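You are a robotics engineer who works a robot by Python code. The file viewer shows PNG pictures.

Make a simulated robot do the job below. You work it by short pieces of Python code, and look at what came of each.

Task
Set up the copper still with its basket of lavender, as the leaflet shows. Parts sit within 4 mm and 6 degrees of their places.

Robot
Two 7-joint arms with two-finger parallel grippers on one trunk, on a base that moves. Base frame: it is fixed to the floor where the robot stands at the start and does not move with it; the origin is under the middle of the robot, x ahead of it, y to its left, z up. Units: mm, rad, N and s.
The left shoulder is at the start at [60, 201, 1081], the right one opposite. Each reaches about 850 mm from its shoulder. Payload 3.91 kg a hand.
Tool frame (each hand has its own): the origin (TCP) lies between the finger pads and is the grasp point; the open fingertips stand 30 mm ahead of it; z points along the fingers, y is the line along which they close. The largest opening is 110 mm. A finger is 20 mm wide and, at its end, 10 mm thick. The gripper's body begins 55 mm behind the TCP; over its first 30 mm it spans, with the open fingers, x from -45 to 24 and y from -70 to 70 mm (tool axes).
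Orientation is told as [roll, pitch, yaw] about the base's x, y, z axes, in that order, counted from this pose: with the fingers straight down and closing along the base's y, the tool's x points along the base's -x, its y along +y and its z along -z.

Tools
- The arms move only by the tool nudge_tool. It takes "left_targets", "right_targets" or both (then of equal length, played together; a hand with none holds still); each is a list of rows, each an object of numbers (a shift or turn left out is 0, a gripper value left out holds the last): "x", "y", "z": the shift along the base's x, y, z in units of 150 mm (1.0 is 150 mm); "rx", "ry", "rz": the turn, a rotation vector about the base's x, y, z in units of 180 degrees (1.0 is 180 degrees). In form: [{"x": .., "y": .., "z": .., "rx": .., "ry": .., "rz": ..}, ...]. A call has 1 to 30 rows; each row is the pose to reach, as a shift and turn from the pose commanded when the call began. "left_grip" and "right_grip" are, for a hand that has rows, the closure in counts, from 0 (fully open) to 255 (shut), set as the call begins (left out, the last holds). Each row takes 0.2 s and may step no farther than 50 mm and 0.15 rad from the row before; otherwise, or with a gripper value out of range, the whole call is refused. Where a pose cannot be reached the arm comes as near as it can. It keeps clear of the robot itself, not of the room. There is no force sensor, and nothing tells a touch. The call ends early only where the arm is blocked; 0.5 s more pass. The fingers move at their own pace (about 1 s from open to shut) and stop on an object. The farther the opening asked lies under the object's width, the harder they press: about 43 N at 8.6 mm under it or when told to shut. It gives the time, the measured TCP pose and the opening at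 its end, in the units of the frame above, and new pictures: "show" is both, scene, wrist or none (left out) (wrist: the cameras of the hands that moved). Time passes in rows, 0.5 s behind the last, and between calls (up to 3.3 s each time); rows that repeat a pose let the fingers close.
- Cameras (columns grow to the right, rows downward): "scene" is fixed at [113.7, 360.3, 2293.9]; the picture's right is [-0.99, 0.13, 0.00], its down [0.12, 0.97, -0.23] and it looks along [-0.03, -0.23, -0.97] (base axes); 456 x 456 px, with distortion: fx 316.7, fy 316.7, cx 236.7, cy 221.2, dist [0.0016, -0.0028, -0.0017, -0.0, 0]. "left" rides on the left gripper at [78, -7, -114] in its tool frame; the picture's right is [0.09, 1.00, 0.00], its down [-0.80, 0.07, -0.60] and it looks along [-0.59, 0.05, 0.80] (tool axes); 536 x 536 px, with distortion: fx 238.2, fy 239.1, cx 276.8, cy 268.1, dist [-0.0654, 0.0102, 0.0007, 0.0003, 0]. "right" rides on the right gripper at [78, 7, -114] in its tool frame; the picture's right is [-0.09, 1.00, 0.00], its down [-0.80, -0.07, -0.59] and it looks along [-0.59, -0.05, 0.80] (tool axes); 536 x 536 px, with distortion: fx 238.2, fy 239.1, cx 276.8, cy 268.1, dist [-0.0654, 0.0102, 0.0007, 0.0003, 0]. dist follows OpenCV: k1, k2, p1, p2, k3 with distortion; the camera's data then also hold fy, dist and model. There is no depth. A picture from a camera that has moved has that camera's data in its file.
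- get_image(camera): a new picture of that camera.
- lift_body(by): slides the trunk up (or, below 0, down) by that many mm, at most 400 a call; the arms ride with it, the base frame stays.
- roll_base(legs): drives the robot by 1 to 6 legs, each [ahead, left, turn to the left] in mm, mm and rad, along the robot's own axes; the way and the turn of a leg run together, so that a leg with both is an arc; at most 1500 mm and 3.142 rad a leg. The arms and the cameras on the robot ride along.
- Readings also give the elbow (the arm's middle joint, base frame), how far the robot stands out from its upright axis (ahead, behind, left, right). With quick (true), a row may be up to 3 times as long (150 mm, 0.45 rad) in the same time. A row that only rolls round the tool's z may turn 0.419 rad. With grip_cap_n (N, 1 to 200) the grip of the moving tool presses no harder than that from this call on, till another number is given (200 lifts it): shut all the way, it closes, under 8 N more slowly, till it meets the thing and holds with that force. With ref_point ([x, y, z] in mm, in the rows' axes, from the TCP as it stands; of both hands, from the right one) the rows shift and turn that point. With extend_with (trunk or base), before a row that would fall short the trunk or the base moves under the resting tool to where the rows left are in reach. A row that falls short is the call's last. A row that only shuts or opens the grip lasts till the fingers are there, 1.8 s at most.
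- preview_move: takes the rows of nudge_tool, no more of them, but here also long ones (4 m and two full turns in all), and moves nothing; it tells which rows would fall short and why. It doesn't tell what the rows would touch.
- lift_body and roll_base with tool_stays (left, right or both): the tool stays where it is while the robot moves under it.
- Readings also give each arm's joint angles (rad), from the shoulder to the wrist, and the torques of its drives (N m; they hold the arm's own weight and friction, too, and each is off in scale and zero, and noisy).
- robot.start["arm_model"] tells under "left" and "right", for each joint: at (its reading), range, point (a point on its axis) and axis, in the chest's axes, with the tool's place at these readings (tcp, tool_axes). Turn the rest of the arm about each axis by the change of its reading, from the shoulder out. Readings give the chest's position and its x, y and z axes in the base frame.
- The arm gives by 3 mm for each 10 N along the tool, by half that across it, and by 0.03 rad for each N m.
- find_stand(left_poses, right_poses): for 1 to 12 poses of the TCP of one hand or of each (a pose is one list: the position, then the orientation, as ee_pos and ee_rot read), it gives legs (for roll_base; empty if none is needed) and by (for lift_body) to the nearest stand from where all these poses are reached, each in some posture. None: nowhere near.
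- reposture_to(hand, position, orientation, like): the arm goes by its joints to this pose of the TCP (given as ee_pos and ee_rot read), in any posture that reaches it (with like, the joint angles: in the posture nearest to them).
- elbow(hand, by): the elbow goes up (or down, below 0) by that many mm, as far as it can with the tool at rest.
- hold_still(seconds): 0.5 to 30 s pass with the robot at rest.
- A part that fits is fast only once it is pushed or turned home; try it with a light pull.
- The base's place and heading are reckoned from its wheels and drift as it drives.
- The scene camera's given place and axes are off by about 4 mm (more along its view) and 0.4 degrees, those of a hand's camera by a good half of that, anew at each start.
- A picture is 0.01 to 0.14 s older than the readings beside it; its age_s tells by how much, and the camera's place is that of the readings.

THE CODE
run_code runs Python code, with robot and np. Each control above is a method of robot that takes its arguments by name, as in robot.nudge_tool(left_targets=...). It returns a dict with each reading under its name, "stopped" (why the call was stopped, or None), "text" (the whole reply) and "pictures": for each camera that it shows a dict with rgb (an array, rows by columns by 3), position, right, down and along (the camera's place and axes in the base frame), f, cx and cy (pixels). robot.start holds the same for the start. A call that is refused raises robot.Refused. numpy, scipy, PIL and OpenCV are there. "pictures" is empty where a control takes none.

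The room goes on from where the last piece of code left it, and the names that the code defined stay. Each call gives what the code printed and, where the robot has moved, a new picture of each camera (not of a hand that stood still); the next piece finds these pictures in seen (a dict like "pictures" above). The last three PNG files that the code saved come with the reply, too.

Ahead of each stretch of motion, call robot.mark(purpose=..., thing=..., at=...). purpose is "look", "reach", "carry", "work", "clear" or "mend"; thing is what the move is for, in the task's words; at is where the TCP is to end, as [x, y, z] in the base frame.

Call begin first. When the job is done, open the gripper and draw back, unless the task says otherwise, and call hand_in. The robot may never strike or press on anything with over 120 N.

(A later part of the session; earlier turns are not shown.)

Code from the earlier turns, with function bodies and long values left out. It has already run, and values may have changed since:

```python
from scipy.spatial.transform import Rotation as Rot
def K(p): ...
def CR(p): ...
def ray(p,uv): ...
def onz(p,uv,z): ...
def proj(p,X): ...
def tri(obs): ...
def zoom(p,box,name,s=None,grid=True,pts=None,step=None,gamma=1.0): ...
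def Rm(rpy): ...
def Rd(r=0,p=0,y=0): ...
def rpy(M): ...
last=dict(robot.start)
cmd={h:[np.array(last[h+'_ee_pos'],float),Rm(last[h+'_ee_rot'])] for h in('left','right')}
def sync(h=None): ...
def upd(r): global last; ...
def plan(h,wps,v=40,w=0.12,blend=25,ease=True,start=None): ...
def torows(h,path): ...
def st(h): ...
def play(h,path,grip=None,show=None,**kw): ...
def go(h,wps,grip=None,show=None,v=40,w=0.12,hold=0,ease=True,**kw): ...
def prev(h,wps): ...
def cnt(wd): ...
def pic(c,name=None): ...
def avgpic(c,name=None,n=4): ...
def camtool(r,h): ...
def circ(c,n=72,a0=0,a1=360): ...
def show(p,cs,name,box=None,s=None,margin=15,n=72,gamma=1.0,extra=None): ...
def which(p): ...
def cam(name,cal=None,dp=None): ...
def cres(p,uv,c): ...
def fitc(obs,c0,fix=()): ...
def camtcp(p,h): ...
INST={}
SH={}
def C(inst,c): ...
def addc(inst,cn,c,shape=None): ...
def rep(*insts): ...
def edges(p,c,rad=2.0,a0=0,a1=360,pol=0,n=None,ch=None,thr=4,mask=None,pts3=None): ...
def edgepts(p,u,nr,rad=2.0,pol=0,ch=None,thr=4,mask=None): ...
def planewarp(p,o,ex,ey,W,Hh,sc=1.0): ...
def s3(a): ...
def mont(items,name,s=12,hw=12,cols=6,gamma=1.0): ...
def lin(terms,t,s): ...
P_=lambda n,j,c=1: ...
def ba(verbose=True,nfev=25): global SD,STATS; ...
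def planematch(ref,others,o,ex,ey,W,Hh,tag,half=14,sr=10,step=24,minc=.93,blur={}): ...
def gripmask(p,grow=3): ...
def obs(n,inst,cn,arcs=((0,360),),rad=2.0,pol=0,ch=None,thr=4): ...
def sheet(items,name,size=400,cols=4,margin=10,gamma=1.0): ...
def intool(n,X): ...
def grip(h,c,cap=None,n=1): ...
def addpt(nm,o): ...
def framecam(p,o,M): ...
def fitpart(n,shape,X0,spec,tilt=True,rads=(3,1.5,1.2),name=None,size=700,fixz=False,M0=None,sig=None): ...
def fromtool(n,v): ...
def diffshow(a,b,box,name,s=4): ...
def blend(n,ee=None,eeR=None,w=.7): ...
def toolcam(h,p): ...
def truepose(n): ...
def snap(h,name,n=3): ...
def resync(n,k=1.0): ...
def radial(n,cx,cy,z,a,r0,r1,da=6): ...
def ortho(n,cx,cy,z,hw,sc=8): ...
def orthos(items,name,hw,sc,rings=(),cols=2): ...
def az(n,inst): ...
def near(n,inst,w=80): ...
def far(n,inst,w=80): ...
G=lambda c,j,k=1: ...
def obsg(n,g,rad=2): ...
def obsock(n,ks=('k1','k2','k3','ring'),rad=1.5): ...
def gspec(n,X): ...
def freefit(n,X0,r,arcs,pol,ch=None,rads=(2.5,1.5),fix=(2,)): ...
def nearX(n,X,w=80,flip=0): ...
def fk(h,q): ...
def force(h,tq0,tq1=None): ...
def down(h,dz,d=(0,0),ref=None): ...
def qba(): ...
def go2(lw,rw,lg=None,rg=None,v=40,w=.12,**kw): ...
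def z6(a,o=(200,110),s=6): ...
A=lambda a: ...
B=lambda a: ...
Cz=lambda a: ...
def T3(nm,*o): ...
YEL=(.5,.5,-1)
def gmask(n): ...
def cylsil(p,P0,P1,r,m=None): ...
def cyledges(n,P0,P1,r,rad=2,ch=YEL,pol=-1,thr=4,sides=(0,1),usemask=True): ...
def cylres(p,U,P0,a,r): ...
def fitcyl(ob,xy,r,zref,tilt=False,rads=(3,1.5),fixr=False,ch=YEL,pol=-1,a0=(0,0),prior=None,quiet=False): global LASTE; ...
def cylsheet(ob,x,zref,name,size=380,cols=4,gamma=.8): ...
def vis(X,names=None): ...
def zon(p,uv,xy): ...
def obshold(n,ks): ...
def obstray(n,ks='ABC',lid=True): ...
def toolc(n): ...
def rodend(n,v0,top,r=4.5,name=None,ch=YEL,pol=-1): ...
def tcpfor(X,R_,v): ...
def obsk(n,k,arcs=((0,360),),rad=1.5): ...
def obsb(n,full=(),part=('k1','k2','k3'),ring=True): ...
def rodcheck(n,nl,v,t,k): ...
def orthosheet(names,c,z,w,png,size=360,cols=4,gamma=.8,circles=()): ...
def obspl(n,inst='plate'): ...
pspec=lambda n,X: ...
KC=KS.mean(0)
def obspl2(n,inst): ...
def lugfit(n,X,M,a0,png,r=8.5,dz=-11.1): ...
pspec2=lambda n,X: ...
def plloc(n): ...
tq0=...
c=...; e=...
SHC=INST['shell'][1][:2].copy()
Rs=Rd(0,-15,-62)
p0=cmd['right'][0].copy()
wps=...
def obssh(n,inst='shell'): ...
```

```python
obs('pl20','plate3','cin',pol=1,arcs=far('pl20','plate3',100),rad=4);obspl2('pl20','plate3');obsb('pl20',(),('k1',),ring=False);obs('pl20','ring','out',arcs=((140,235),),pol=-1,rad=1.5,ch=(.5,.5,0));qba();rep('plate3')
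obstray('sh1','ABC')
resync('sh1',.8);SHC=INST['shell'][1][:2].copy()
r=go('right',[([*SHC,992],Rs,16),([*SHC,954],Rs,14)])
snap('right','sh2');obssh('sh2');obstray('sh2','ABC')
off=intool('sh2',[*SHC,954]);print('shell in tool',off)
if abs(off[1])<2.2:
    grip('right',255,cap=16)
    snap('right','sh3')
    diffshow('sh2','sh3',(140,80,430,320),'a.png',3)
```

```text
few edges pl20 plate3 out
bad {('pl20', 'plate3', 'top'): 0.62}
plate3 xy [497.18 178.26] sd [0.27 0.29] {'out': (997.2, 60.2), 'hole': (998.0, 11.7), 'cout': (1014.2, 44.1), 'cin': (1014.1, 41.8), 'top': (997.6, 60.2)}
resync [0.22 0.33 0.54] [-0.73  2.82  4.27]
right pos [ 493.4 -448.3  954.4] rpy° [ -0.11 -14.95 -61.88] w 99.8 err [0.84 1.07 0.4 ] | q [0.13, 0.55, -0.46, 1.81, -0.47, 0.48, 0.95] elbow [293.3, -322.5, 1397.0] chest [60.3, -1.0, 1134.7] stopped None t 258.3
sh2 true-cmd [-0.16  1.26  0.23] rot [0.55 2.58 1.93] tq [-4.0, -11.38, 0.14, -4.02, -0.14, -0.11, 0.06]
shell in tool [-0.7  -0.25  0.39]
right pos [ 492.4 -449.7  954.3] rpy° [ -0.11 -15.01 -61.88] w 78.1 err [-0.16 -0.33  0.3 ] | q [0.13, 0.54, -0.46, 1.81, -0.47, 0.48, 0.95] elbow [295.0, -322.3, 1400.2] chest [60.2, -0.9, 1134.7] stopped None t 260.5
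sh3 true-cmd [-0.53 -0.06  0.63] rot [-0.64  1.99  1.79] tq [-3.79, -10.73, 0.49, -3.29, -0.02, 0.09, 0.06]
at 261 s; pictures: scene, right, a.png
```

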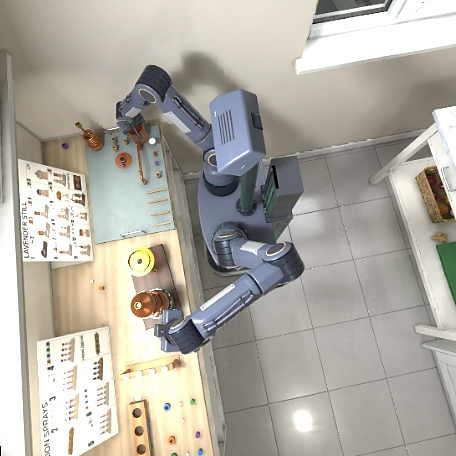

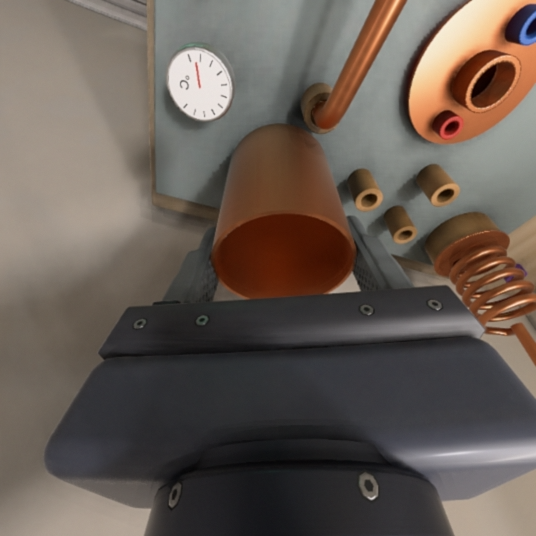

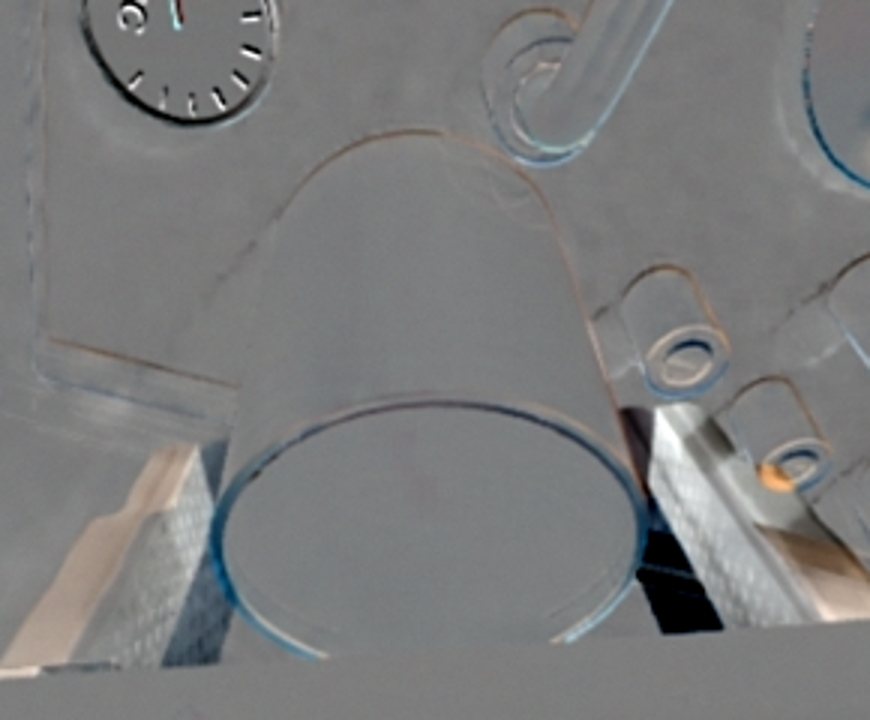

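```python
robot.mark(purpose='carry',thing='copper shell into the plate collar',at=[497.3,178.2,1092])
addc('shell','bot',[*SHC,860.2,39.9])
sspec=lambda n,X:{'in':(1,None,(.3,.4,.3)),'top':(-1,nearX(n,X,40),(1,0,-1)),'bot':(-1,nearX(n,X,62),(1,0,-1))}
obstray('sh3','ABC')
Xs,Ms=fitpart('sh3','shell',INST['shell'][1],sspec('sh3',INST['shell'][1]),tilt=True,name='c.png')
vS=intool('sh3',Xs);t3,R3=truepose('sh3');nS=np.array([0,0,1.])@R3
PL=INST['plate3'][1][:2].copy()
Rp=Rot.from_rotvec([0,0,np.radians(74)]).as_matrix()@R3
tg=tcpfor([*PL,1020+101.8],Rp,vS);print(tg,rpy(Rp))
p0=cmd['right'][0].copy()
wps=[(p0+[0,0,25],None,12),(p0+[2,4,112],None,22),([520,-300,1115],Rd(0,-15,-42),28),([510,60,1135],Rd(0,-15,6),34),([tg[0]+1,tg[1]-8,1132],Rp,24),(tg,Rp,10)]
prev('right',wps)
r=go('right',wps)
snap('right','sh4');snap('left','lp12')
zoom(cam('lp12'),(90,90,210,230),'b.png',s=7)
```

```text
sh3 shell world [ 492.69 -449.94  961.1 ] tool [-2.44 -0.01 -5.94] axis [ -5.59   7.18 999.96] med 0.12 {'in': 33, 'top': 11, 'bot': 32}
[ 496.36  178.07 1115.43] [-0.   -0.26  0.21]
every row is in reach
right pos [ 496.4  178.7 1117.1] rpy° [ -0.17 -14.95  12.09] w 78.1 err [0.04 0.63 1.67] | q [-0.82, 0.88, 0.14, 1.28, -0.55, 1.12, 0.93] elbow [298.6, -95.9, 1403.5] chest [61.9, 1.1, 1135.1] stopped None t 268.0
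sh4 true-cmd [-0.79  0.03  1.39] rot [-1.49  1.89 -2.03] tq [-3.61, -14.99, 2.11, -6.66, -0.23, -0.17, 0.03]
lp12 true-cmd [ 0.4   0.27 -1.45] rot [-0.28 -4.32  1.32] tq [0.66, -0.07, 3.16, -6.19, 0.28, -0.49, -0.05]
at 268 s; pictures: scene, right, c.png, b.png
```

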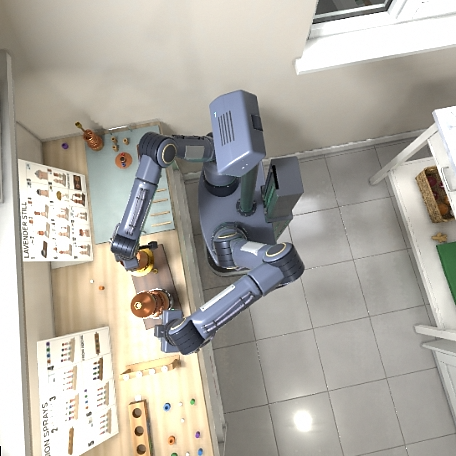

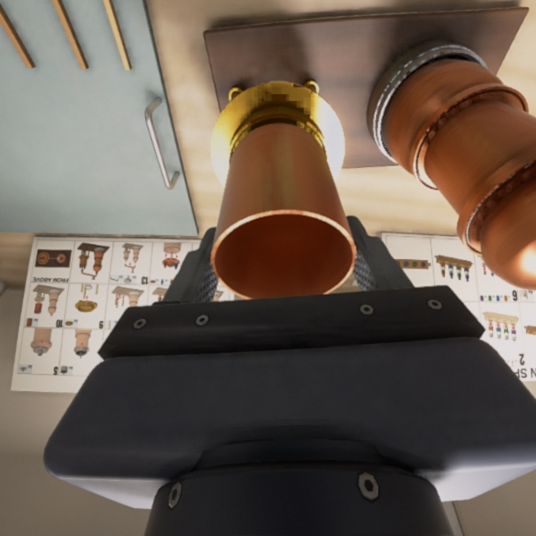

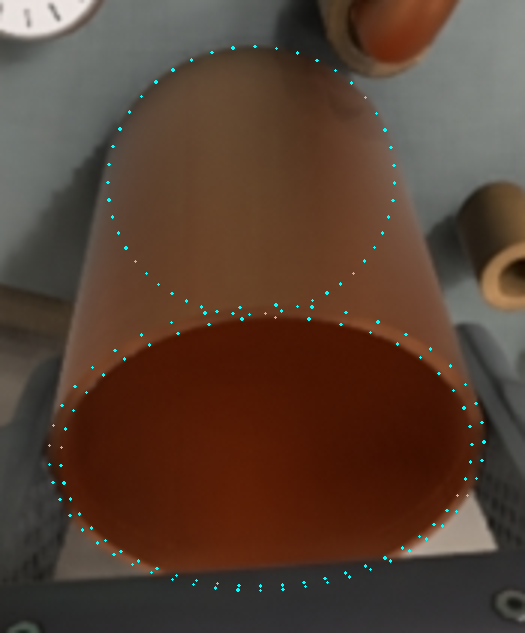

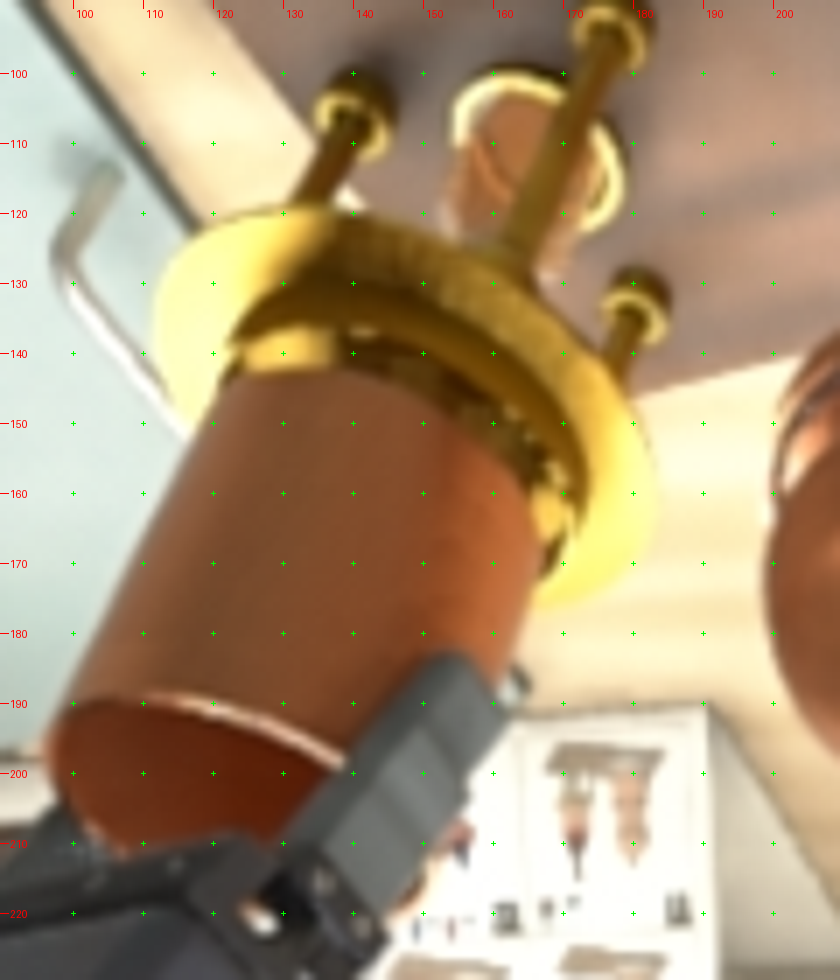

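```python
a=az('sh4','plate3');obs('sh4','plate3','out',arcs=((a+30,a+105),(a-105,a-30)),pol=-1,rad=2.5,ch=YEL);obs('sh4','plate3','top',arcs=((a-25,a+25),),pol=-1,rad=2,ch=YEL)
obsb('lp12',(),ring=False);a=az('lp12','plate3');obs('lp12','plate3','out',arcs=((a+40,a+115),(a-115,a-40)),pol=-1,rad=2,ch=YEL)
qba();rep('plate3');PL=INST['plate3'][1][:2].copy()
X0=fromtool('sh4',vS)
Xs4,Ms4=fitpart('sh4','shell',X0,{'in':(1,None,(.3,.4,.3)),'bot':(0,nearX('sh4',X0,62),None)},tilt=True)
B0=X0-truepose('sh4')[1]@nS*101.7;B1=Xs4-Ms4[:,2]*101.7;print('bottom',B0,B1,'plate',PL)
for n,png,box,s in(('sh4','a.png',(200,70,360,230),6),('lp12','b.png',(105,112,195,202),11)):
    p=cam(n);u=np.vstack([proj(p,circ(C('plate3',c),70)) for c in('out','cin','cout')]+[proj(p,circ([*B1,39.9],70))]+[proj(p,S_) for S_,X in cylsil(p,B1,Xs4,39.9,15)])
    zoom(p,box,png,s=s,pts=u,grid=False,gamma=.8)
```

```text
plate3 xy [497.13 178.31] sd [0.25 0.27] {'out': (997.0, 60.2), 'hole': (997.8, 11.7), 'cout': (1014.0, 44.1), 'cin': (1014.0, 41.8), 'top': (997.4, 60.2)}
sh4 shell world [ 496.6   178.03 1123.17] tool [-2.46 -0.03 -5.84] axis [  -2.48    1.41 1000.  ] med 0.07 {'in': 34, 'bot': 30}
bottom [ 496.38  177.86 1021.56] [ 496.85  177.89 1021.47] plate [497.13 178.31]
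at 268 s; pictures: a.png, b.png
```

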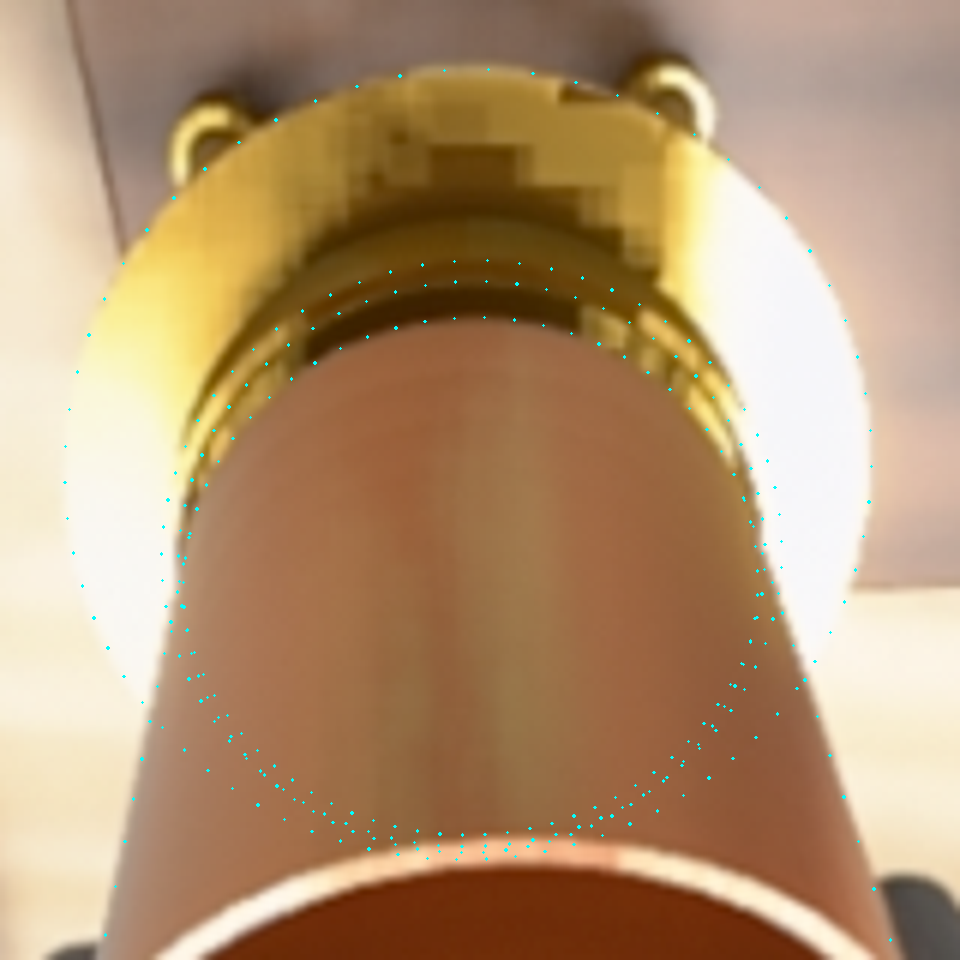

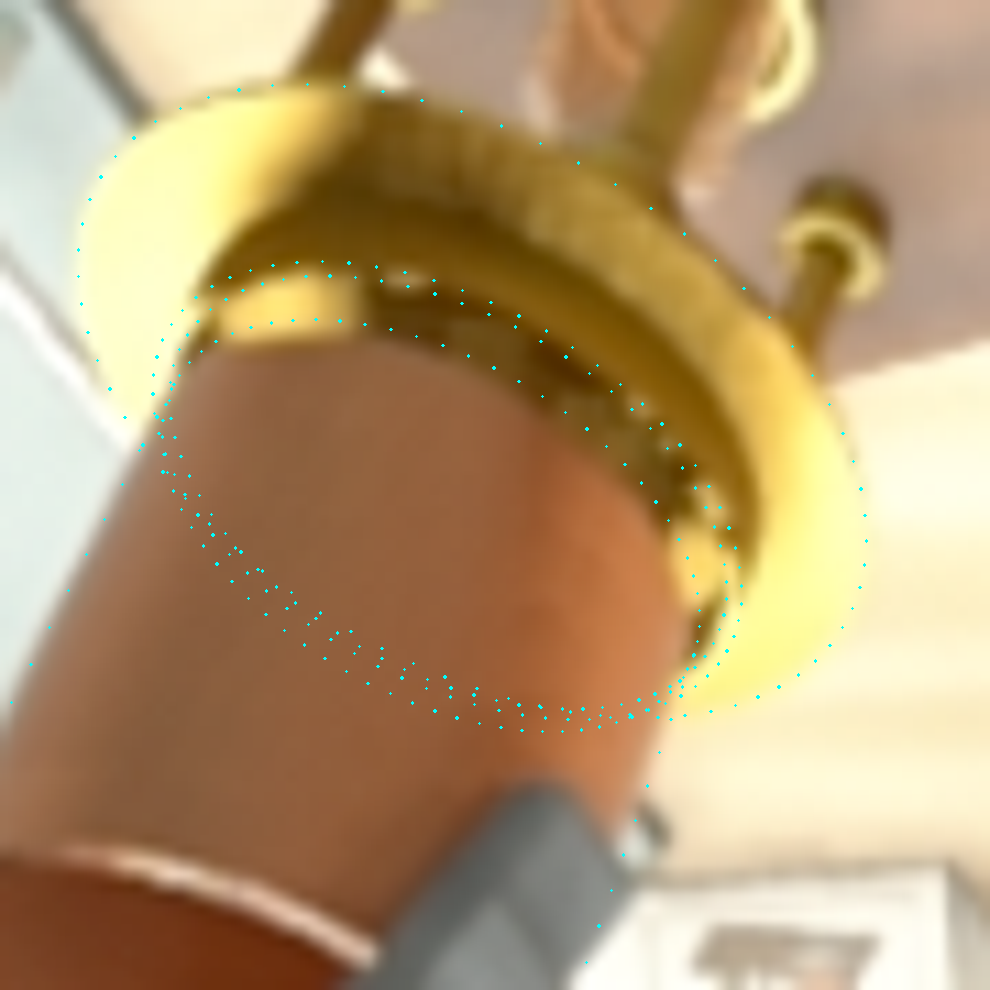

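```python
tq0=last['right_joint torques'];p0=cmd['right'][0].copy()
r=go('right',[(p0+[.5,.4,-4],None,5),(p0+[.5,.4,-20],None,7)],ease=False);f=force('right',tq0)
if f[2]<5:
    robot.mark(purpose='work',thing='copper shell: press home',at=[497,178,1093])
    f=down('right',9.5,(0,0),ref=tq0)
snap('right','sh5');snap('left','lp13')
def obsp3(n):
    a=az(n,'plate3');obs(n,'plate3','out',arcs=((a+30,a+100),(a-100,a-30)),pol=-1,rad=2.5,ch=YEL)
obsp3('sh5');qba()
X0=fromtool('sh5',vS);Xs5,Ms5=fitpart('sh5','shell',X0,{'in':(1,None,(.3,.4,.3)),'top':(-1,nearX('sh5',X0,60),None)},tilt=False)
zoom(cam('lp13'),(90,90,210,230),'b.png',s=7)
```

```text
right pos [ 496.7  179.4 1095.9] rpy° [ -0.17 -14.95  12.09] w 78.1 err [-0.16  0.93  0.47] | q [-0.82, 0.9, 0.13, 1.32, -0.56, 1.07, 0.95] elbow [302.3, -90.9, 1399.3] chest [61.9, 1.1, 1135.1] stopped None t 269.1
force on tool ~ [-0.5 -0.8 -1.2] moment [ 0.32 -0.26  0.06]
right pos [ 497.3  178.3 1091.9] rpy° [ -0.06 -15.07  12.26] w 78.1 err [ 0.44 -0.17  5.97] | q [-0.82, 0.91, 0.12, 1.32, -0.56, 1.05, 0.95] elbow [304.4, -90.5, 1398.0] chest [61.5, 0.8, 1135.4] stopped None t 269.8
moved -4.0
force on tool ~ [ 1.1 -0.7  7.8] moment [ 0.07 -0.25 -0.03]
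sh5 true-cmd [-0.15 -0.66  5.69] rot [ 1.21 -0.56  0.87] tq [-3.08, -10.43, 2.22, -3.95, 0.47, 0.19, -0.01]
lp13 true-cmd [ 0.01 -0.12 -1.06] rot [-0.16 -4.47  1.3 ] tq [0.3, 0.52, 2.55, -5.82, 0.27, -0.54, -0.18]
sh5 shell world [ 497.12  177.94 1098.17] tool [-2.1  -0.02 -6.26] axis [   0.   -0. 1000.] med 0.1 {'in': 35, 'top': 25}
at 270 s; pictures: scene, right, b.png
```

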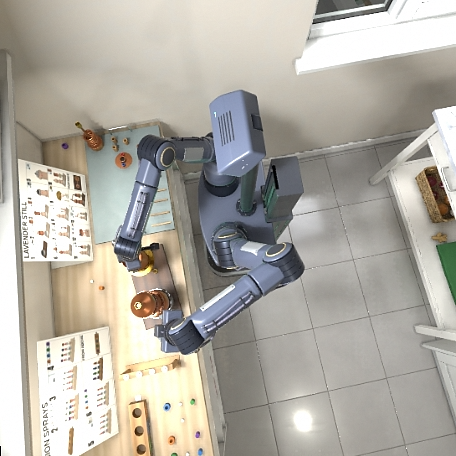

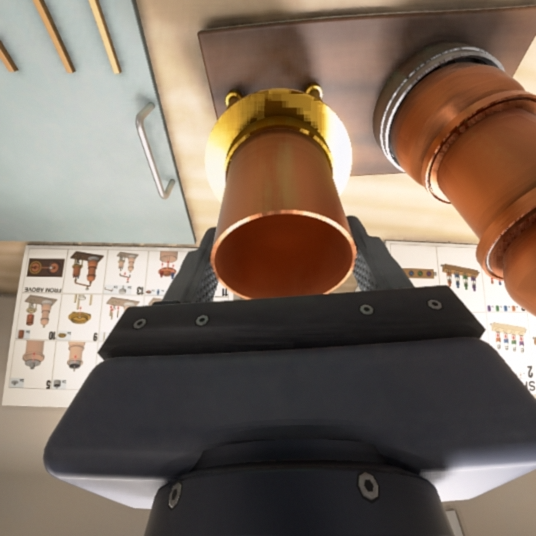

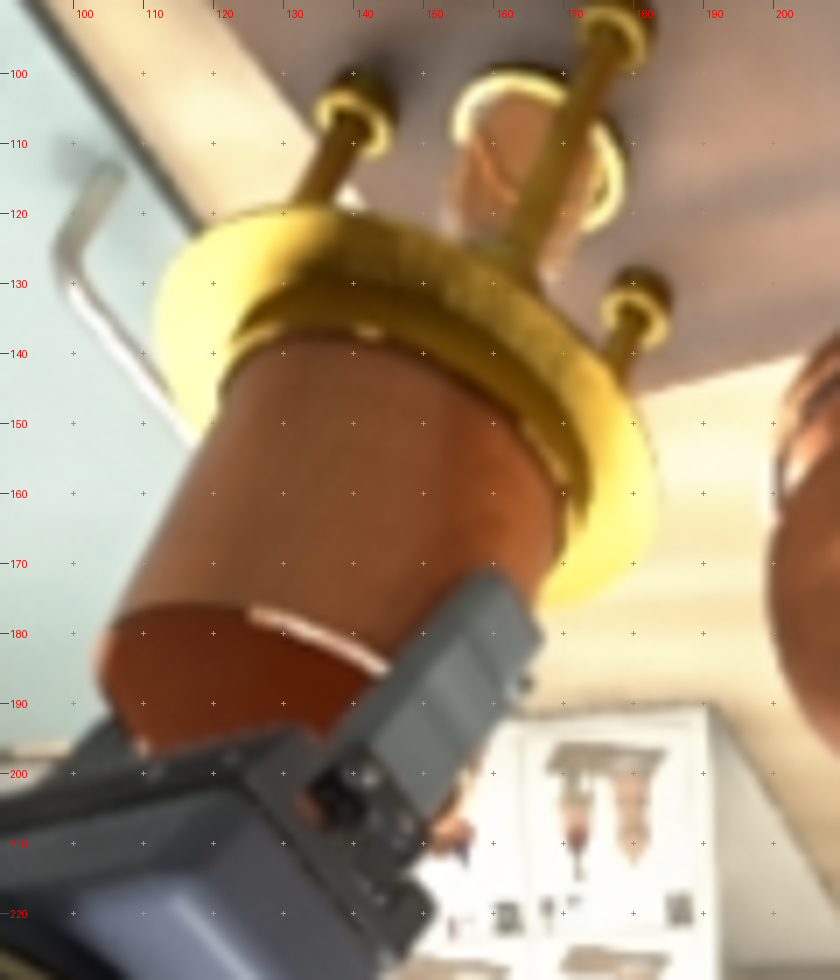

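```python
robot.mark(purpose='work',thing='copper shell: light pull',at=[497,178,1094])
f=down('right',-8,(0,0),ref=tq0)
print(vis(np.array([711,-446,1040.])));print(vis(np.array([711,-446,1000.])));print(vis(np.array([711,-446,890.])))
zoom(cam('sh1'),(390,170,536,390),'a.png',s=5,gamma=.75)
zoom(cam('bt1'),(0,100,260,360),'b.png',s=4,gamma=.75)
```

```text
right pos [ 496.7  178.2 1094.4] rpy° [ -0.11 -14.95  12.2 ] w 78.1 err [-0.16 -0.27  0.47] | q [-0.82, 0.9, 0.12, 1.31, -0.56, 1.07, 0.95] elbow [301.5, -91.1, 1399.3] chest [61.8, 1.0, 1135.1] stopped None t 270.6
moved 2.5
force on tool ~ [ 0.3 -0.4  0.1] moment [0.08 0.07 0.05]
[]
[('rb1', 220, 147, 31)]
[('bt3', 213, 116, 39), ('bt2', 214, 116, 39), ('bt4', 220, 116, 41), ('rb2', 251, 149, 43), ('rb3', 251, 148, 43), ('bt1', 268, 116, 51), ('ra2', 274, 156, 37), ('rb1', 294, 147, 50), ('sh2', 319, 161, 28), ('sh3', 319, 161, 28), ('ra1', 320, 156, 45), ('dm2', 336, 114, 25), ('dm3', 336, 114, 25), ('dm4', 340, 114, 26), ('sh1', 352, 160, 37), ('dm1', 372, 115, 30), ('l0', 699, 132, 28), ('lp1', 1107, 118, 24), ('lp11', 1107, 118, 24), ('lp2', 1108, 118, 24), ('lp3', 1108, 118, 24), ('lp4', 1108, 118, 24), ('lp5', 1108, 118, 24), ('lp7', 1108, 118, 24), ('lp8', 1108, 118, 24), ('lp9', 1108, 118, 24), ('lp10', 1108, 118, 24), ('lp12', 1108, 118, 24), ('lp13', 1108, 118, 24), ('lp6', 1109, 118, 24)]
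at 271 s; pictures: scene, right, a.png, b.png
```

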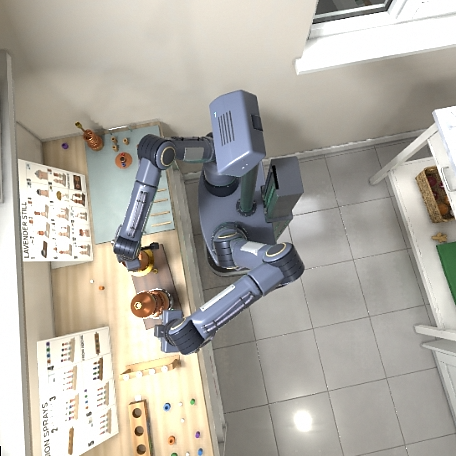

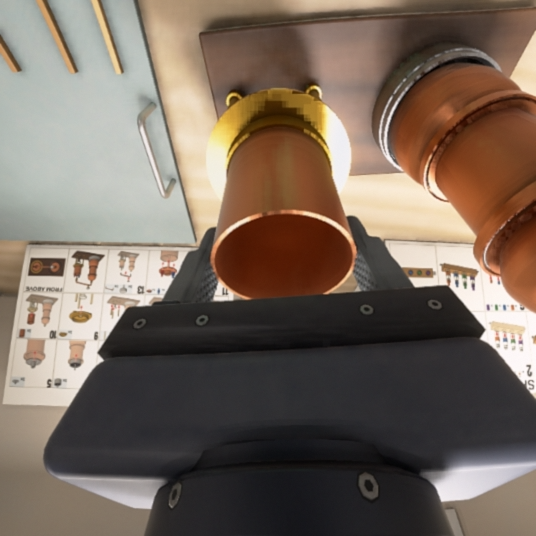

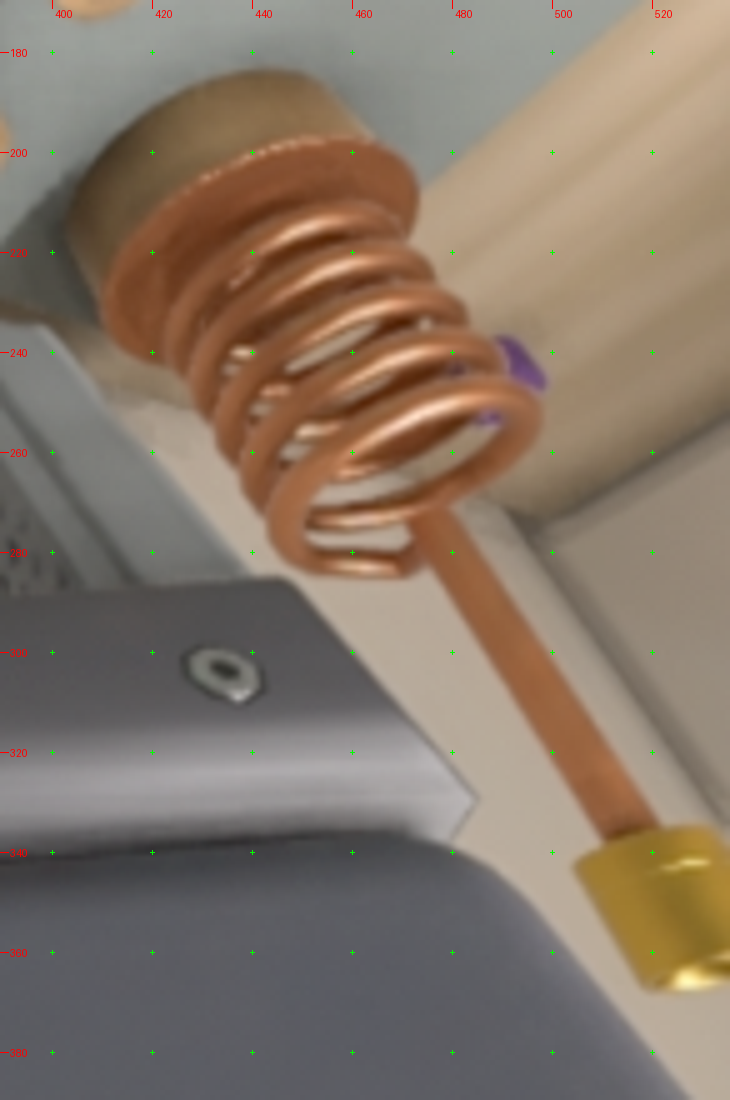

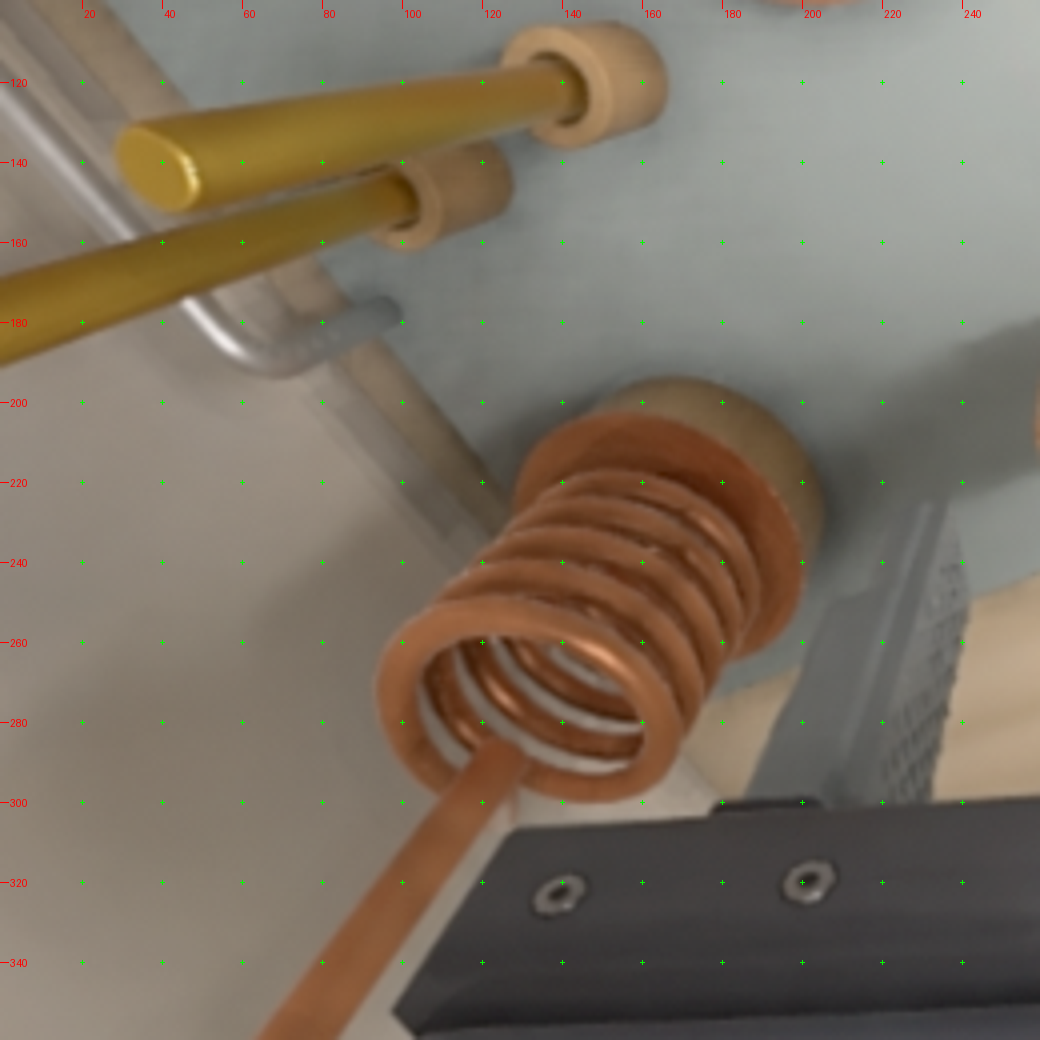

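```python
robot.mark(purpose='work',thing='copper shell: press home',at=[497,178,1092])
f=down('right',13.5,(.4,.3),ref=tq0)
snap('right','sh6');obsp3('sh6');qba()
X0=fromtool('sh6',vS);Xs6,Ms6=fitpart('sh6','shell',X0,{'in':(1,None,(.3,.4,.3)),'top':(-1,nearX('sh6',X0,60),None)},tilt=False)
ob=[('sh1',975,1020),('bt1',975,1000),('rb1',975,1000),('ra1',975,995),('sh2',972,985)]
COP=(1,0,-1)
xk=fitcyl(ob,(711,-446),4,990,ch=COP,rads=(5,2.5,1.5));cylsheet(ob,xk,990,'a.png',cols=5,size=300)
INST['coil']=['coil',np.array([xk[0],xk[1],887.])];SH[('coil','disc')]=np.array([0,36.]);SH[('coil','hold')]=np.array([-27,34.])
sheet([(n,'coil') for n in('bt1','bt4','rb2','ra2','sh1','dm4')],'b.png',size=500,cols=3,gamma=.7)
```

```text
right pos [ 497.3  179.7 1091.1] rpy° [ -0.29 -15.13  12.2 ] w 78.1 err [ 0.04  0.93 10.67] | q [-0.82, 0.92, 0.12, 1.32, -0.56, 1.05, 0.95] elbow [306.0, -89.3, 1395.4] chest [59.8, 0.1, 1135.6] stopped None t 271.7
moved -3.3
force on tool ~ [-0.1 -0.7 13.9] moment [-0.08  0.16 -0.04]
sh6 true-cmd [-0.15  0.53 10.35] rot [-1.51 -2.62 -0.41] tq [-2.16, -7.98, 1.21, -2.48, 0.22, -0.03, 0.0]
sh6 shell world [ 496.98  178.91 1098.11] tool [-2.47 -0.01 -7.31] axis [  -0.    0. 1000.] med 0.13 {'in': 33, 'top': 25}
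cyl xy [ 704.77 -438.42] tilt/100 [-0. -0.] r 4.03 sd [0.18 0.13 0.   0.   0.16] n [20, 9, 18, 10, 6] med 0.05
at 272 s; pictures: scene, right, a.png, b.png
```

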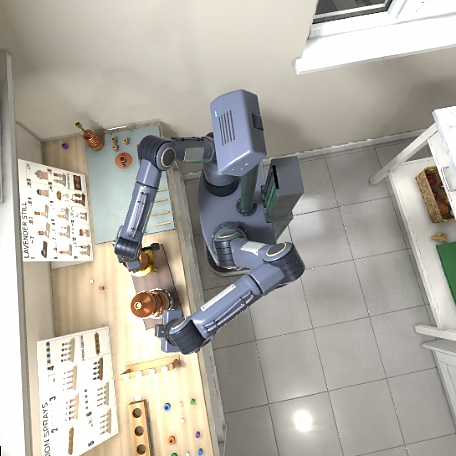

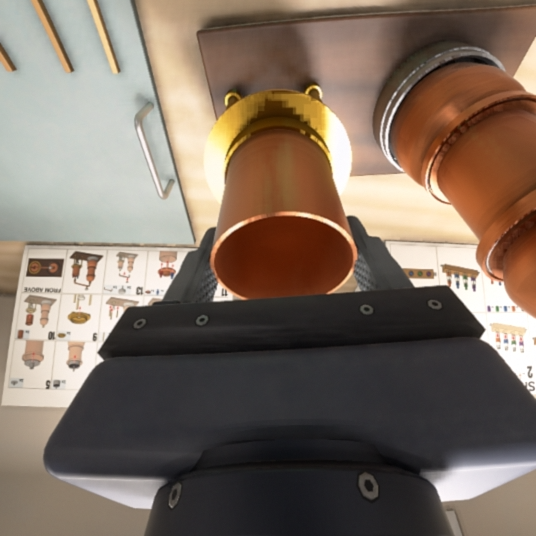

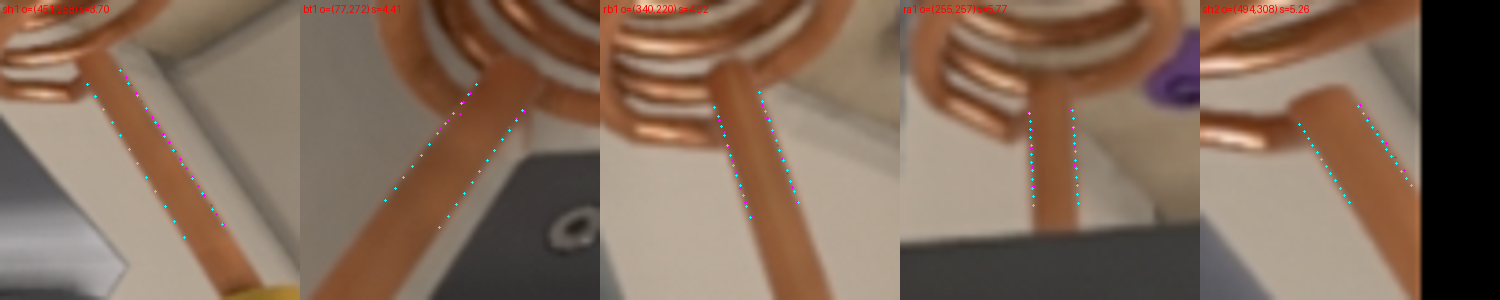

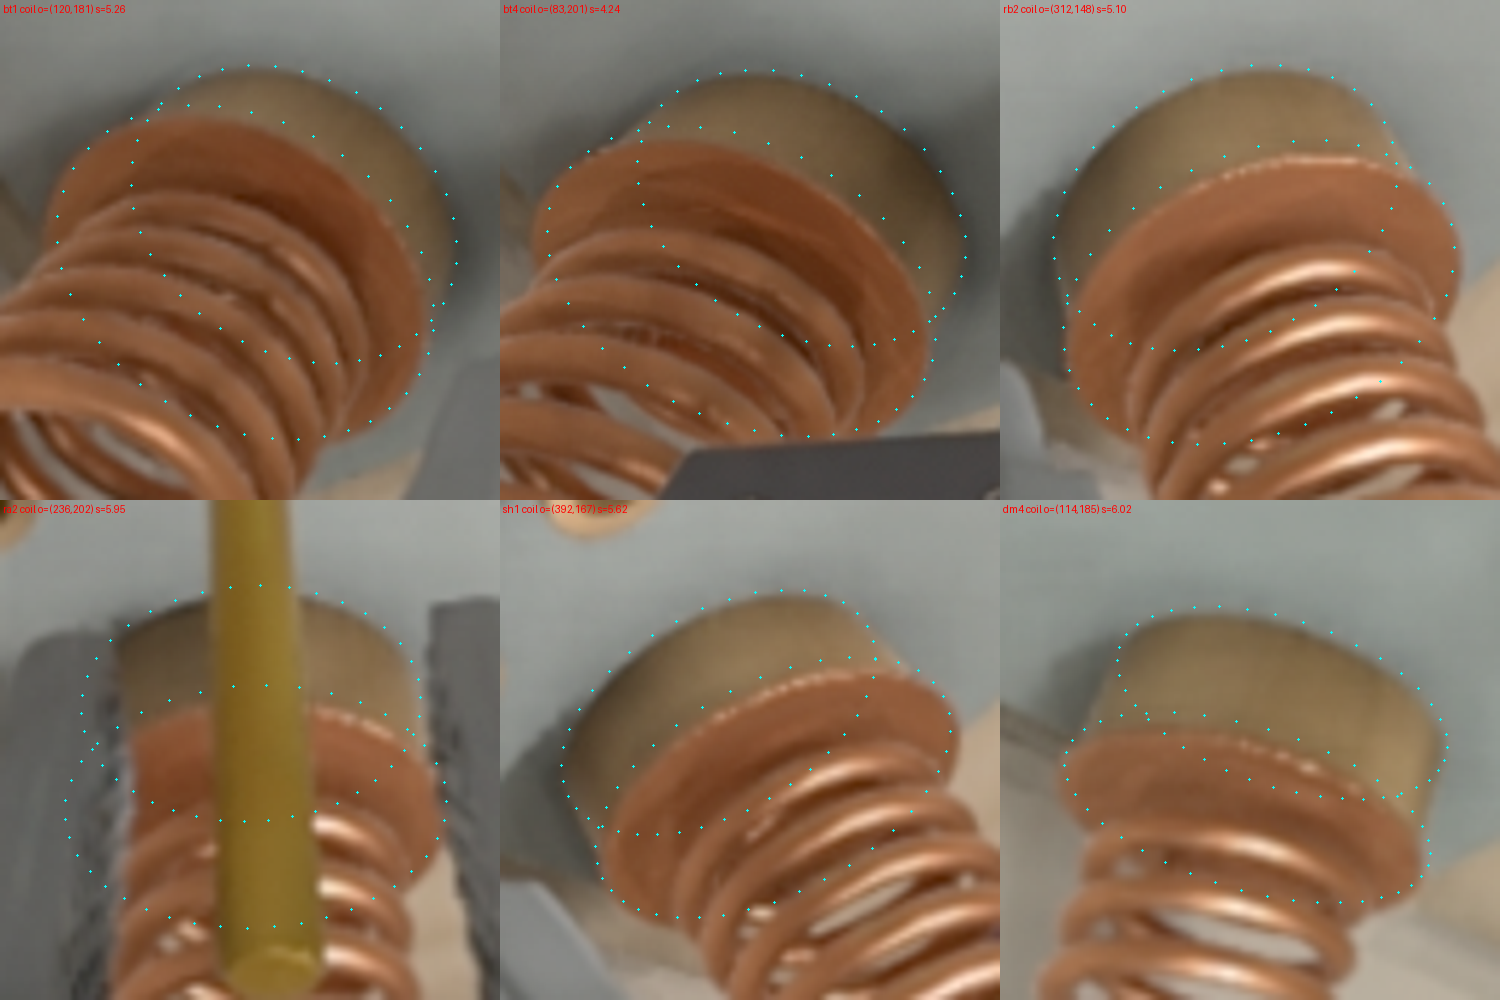

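```python
INST['coil'][1][2]=891.5;SH[('coil','disc')]=np.array([0,35.]);SH[('coil','hold')]=np.array([-31.5,33.])
RED=(1,-1,0)
for it in range(2):
    for n in('bt1','bt4','rb2','rb1','sh1','sh2','dm4','dm1'):
        obs(n,'coil','disc',arcs=near(n,'coil',105),pol=-1,rad=3-it,ch=RED);obs(n,'coil','hold',arcs=near(n,'coil',70),pol=-1,rad=2.5-it,ch=COP)
    qba();rep('coil')
sheet([(n,'coil') for n in('bt1','rb2','sh1')],'b.png',size=500,cols=3,gamma=.7)
CO=INST['coil'][1][:2].copy()
print(vis(np.r_[CO,1040.]));print(vis(np.r_[CO,1030.]))
p=cam('sh1');show(p,[[*CO,1022,9.5],[*CO,1040,9.5]],'a.png',box=(480,310,536,380),s=12,gamma=.8,n=30)
p=cam('s7');show(p,[[*CO,1022,9.5],[*CO,1040,9.5]],'c.png',box=(65,110,110,155),s=16,gamma=.8,n=20)
```

```text
coil xy [ 704.68 -438.49] sd [0.37 0.34] {'disc': (890.8, 35.8), 'hold': (861.8, 33.8)}
coil xy [ 704.64 -438.47] sd [0.37 0.34] {'disc': (890.8, 35.8), 'hold': (861.8, 33.8)}
[]
[]
at 272 s; pictures: b.png, a.png, c.png
```

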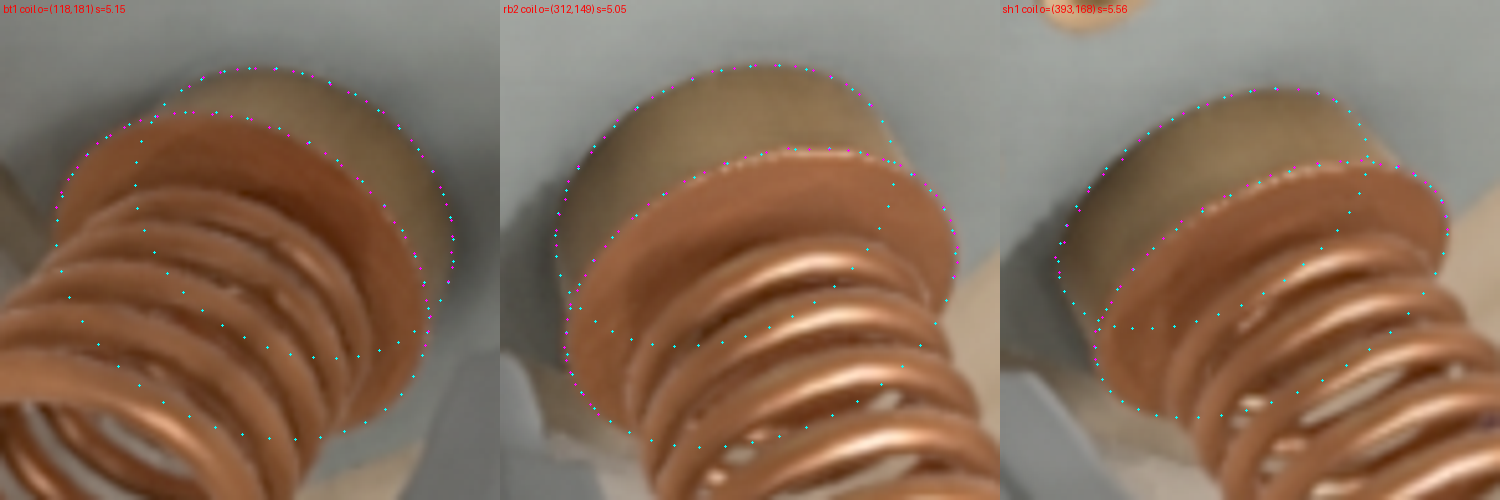

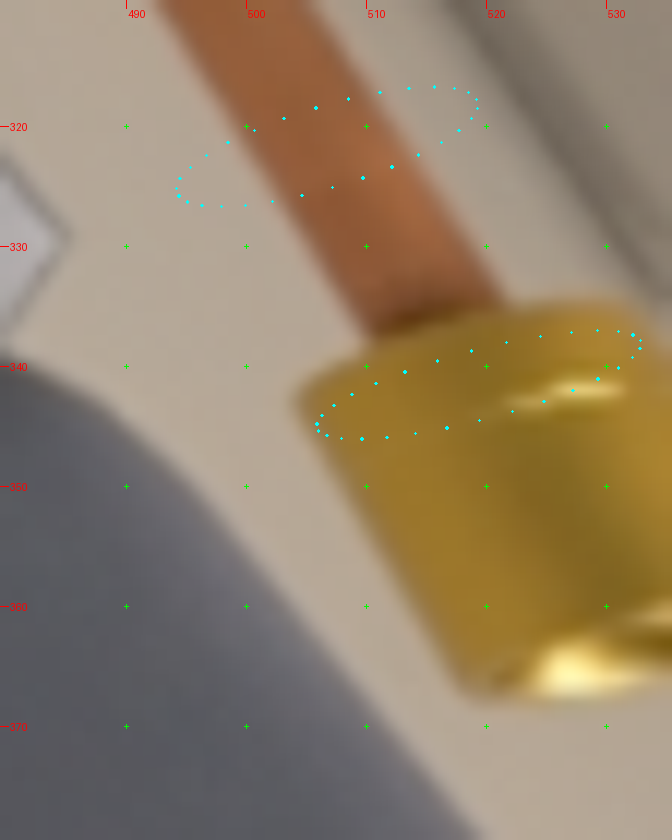

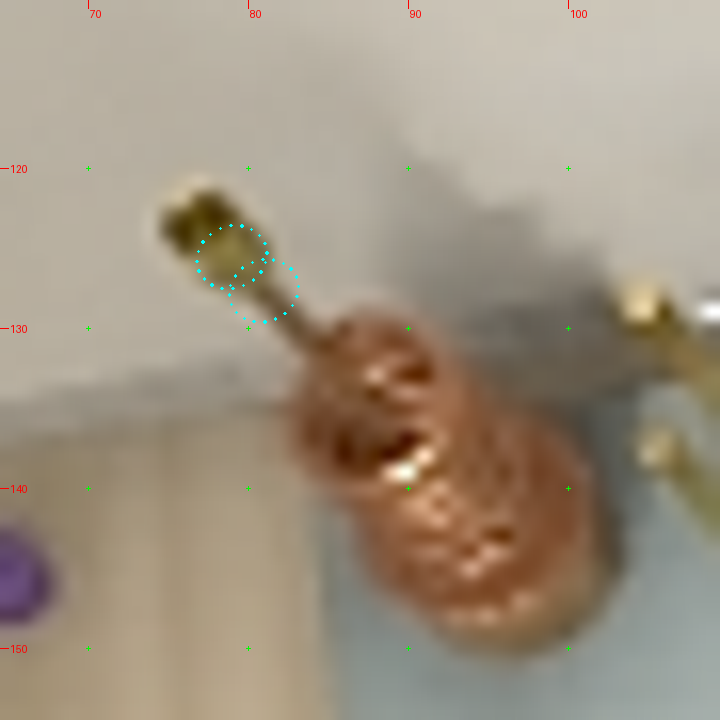

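```python
robot.mark(purpose='clear',thing='copper shell',at=[497,165,1150])
p0=cmd['right'][0].copy()
r=go('right',[(p0+[0,0,9.5],None,10)],grip=cnt(96),hold=1,ease=False)
snap('right','sh7');obsp3('sh7')
Rk=Rd(0,-28,-50);p0=cmd['right'][0].copy();fk_=np.array([np.cos(np.radians(-50)),np.sin(np.radians(-50)),0])
r=go('right',[(p0+[0,0,42],None,18),(p0+[4,-18,60],None,24)])
robot.mark(purpose='reach',thing='coil',at=[*CO,1047])
HK=np.r_[CO,1047]-22*fk_+[0,0,52]
wps=[([600,-130,1150],Rd(0,-22,-22)),([672,-385,1125],Rk),(HK,Rk,20)]
prev('right',wps+[([*CO,1047],Rk)])
r=go('right',wps,grip=cnt(40))
snap('right','co1');snap('left','lp14')
zoom(cam('co1'),(200,60,360,300),'a.png',s=4,gamma=.75)
```

```text
right pos [ 496.3  178.5 1091.3] rpy° [ -0.29 -15.13  12.2 ] w 95.9 err [-0.96 -0.27  1.37] | q [-0.82, 0.91, 0.12, 1.32, -0.56, 1.05, 0.95] elbow [303.2, -90.0, 1395.8] chest [61.2, 0.9, 1133.6] stopped None t 272.6
sh7 true-cmd [-0.86 -0.68  1.36] rot [-1.85 -2.5  -0.42] tq [-3.61, -13.96, 1.94, -6.11, -0.16, -0.01, 0.03]
right pos [ 502.5  161.2 1150.8] rpy° [ -0.29 -15.01  12.2 ] w 95.9 err [1.24 0.43 0.87] | q [-0.81, 0.82, 0.13, 1.26, -0.52, 1.19, 0.88] elbow [289.7, -113.9, 1416.1] chest [61.1, 0.7, 1133.6] stopped None t 274.0
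every row is in reach
right pos [ 690.4 -421.6 1100.7] rpy° [ -0.23 -27.62 -49.85] w 41.9 err [-0.1   0.02  1.7 ] | q [0.0, 0.7, -0.31, 1.13, -0.53, 0.91, 0.86] elbow [339.3, -293.0, 1376.5] chest [61.0, 0.6, 1135.2] stopped None t 278.3
co1 true-cmd [-0.56 -0.08  1.9 ] rot [2.99 6.74 0.47] tq [-5.7, -14.82, 0.63, -6.45, -0.34, -0.29, 0.07]
lp14 true-cmd [ 0.52 -0.85 -0.07] rot [-1.12 -4.46 -0.33] tq [0.48, 0.18, 3.01, -6.18, 0.27, -0.45, -0.08]
at 278 s; pictures: scene, right, a.png
```

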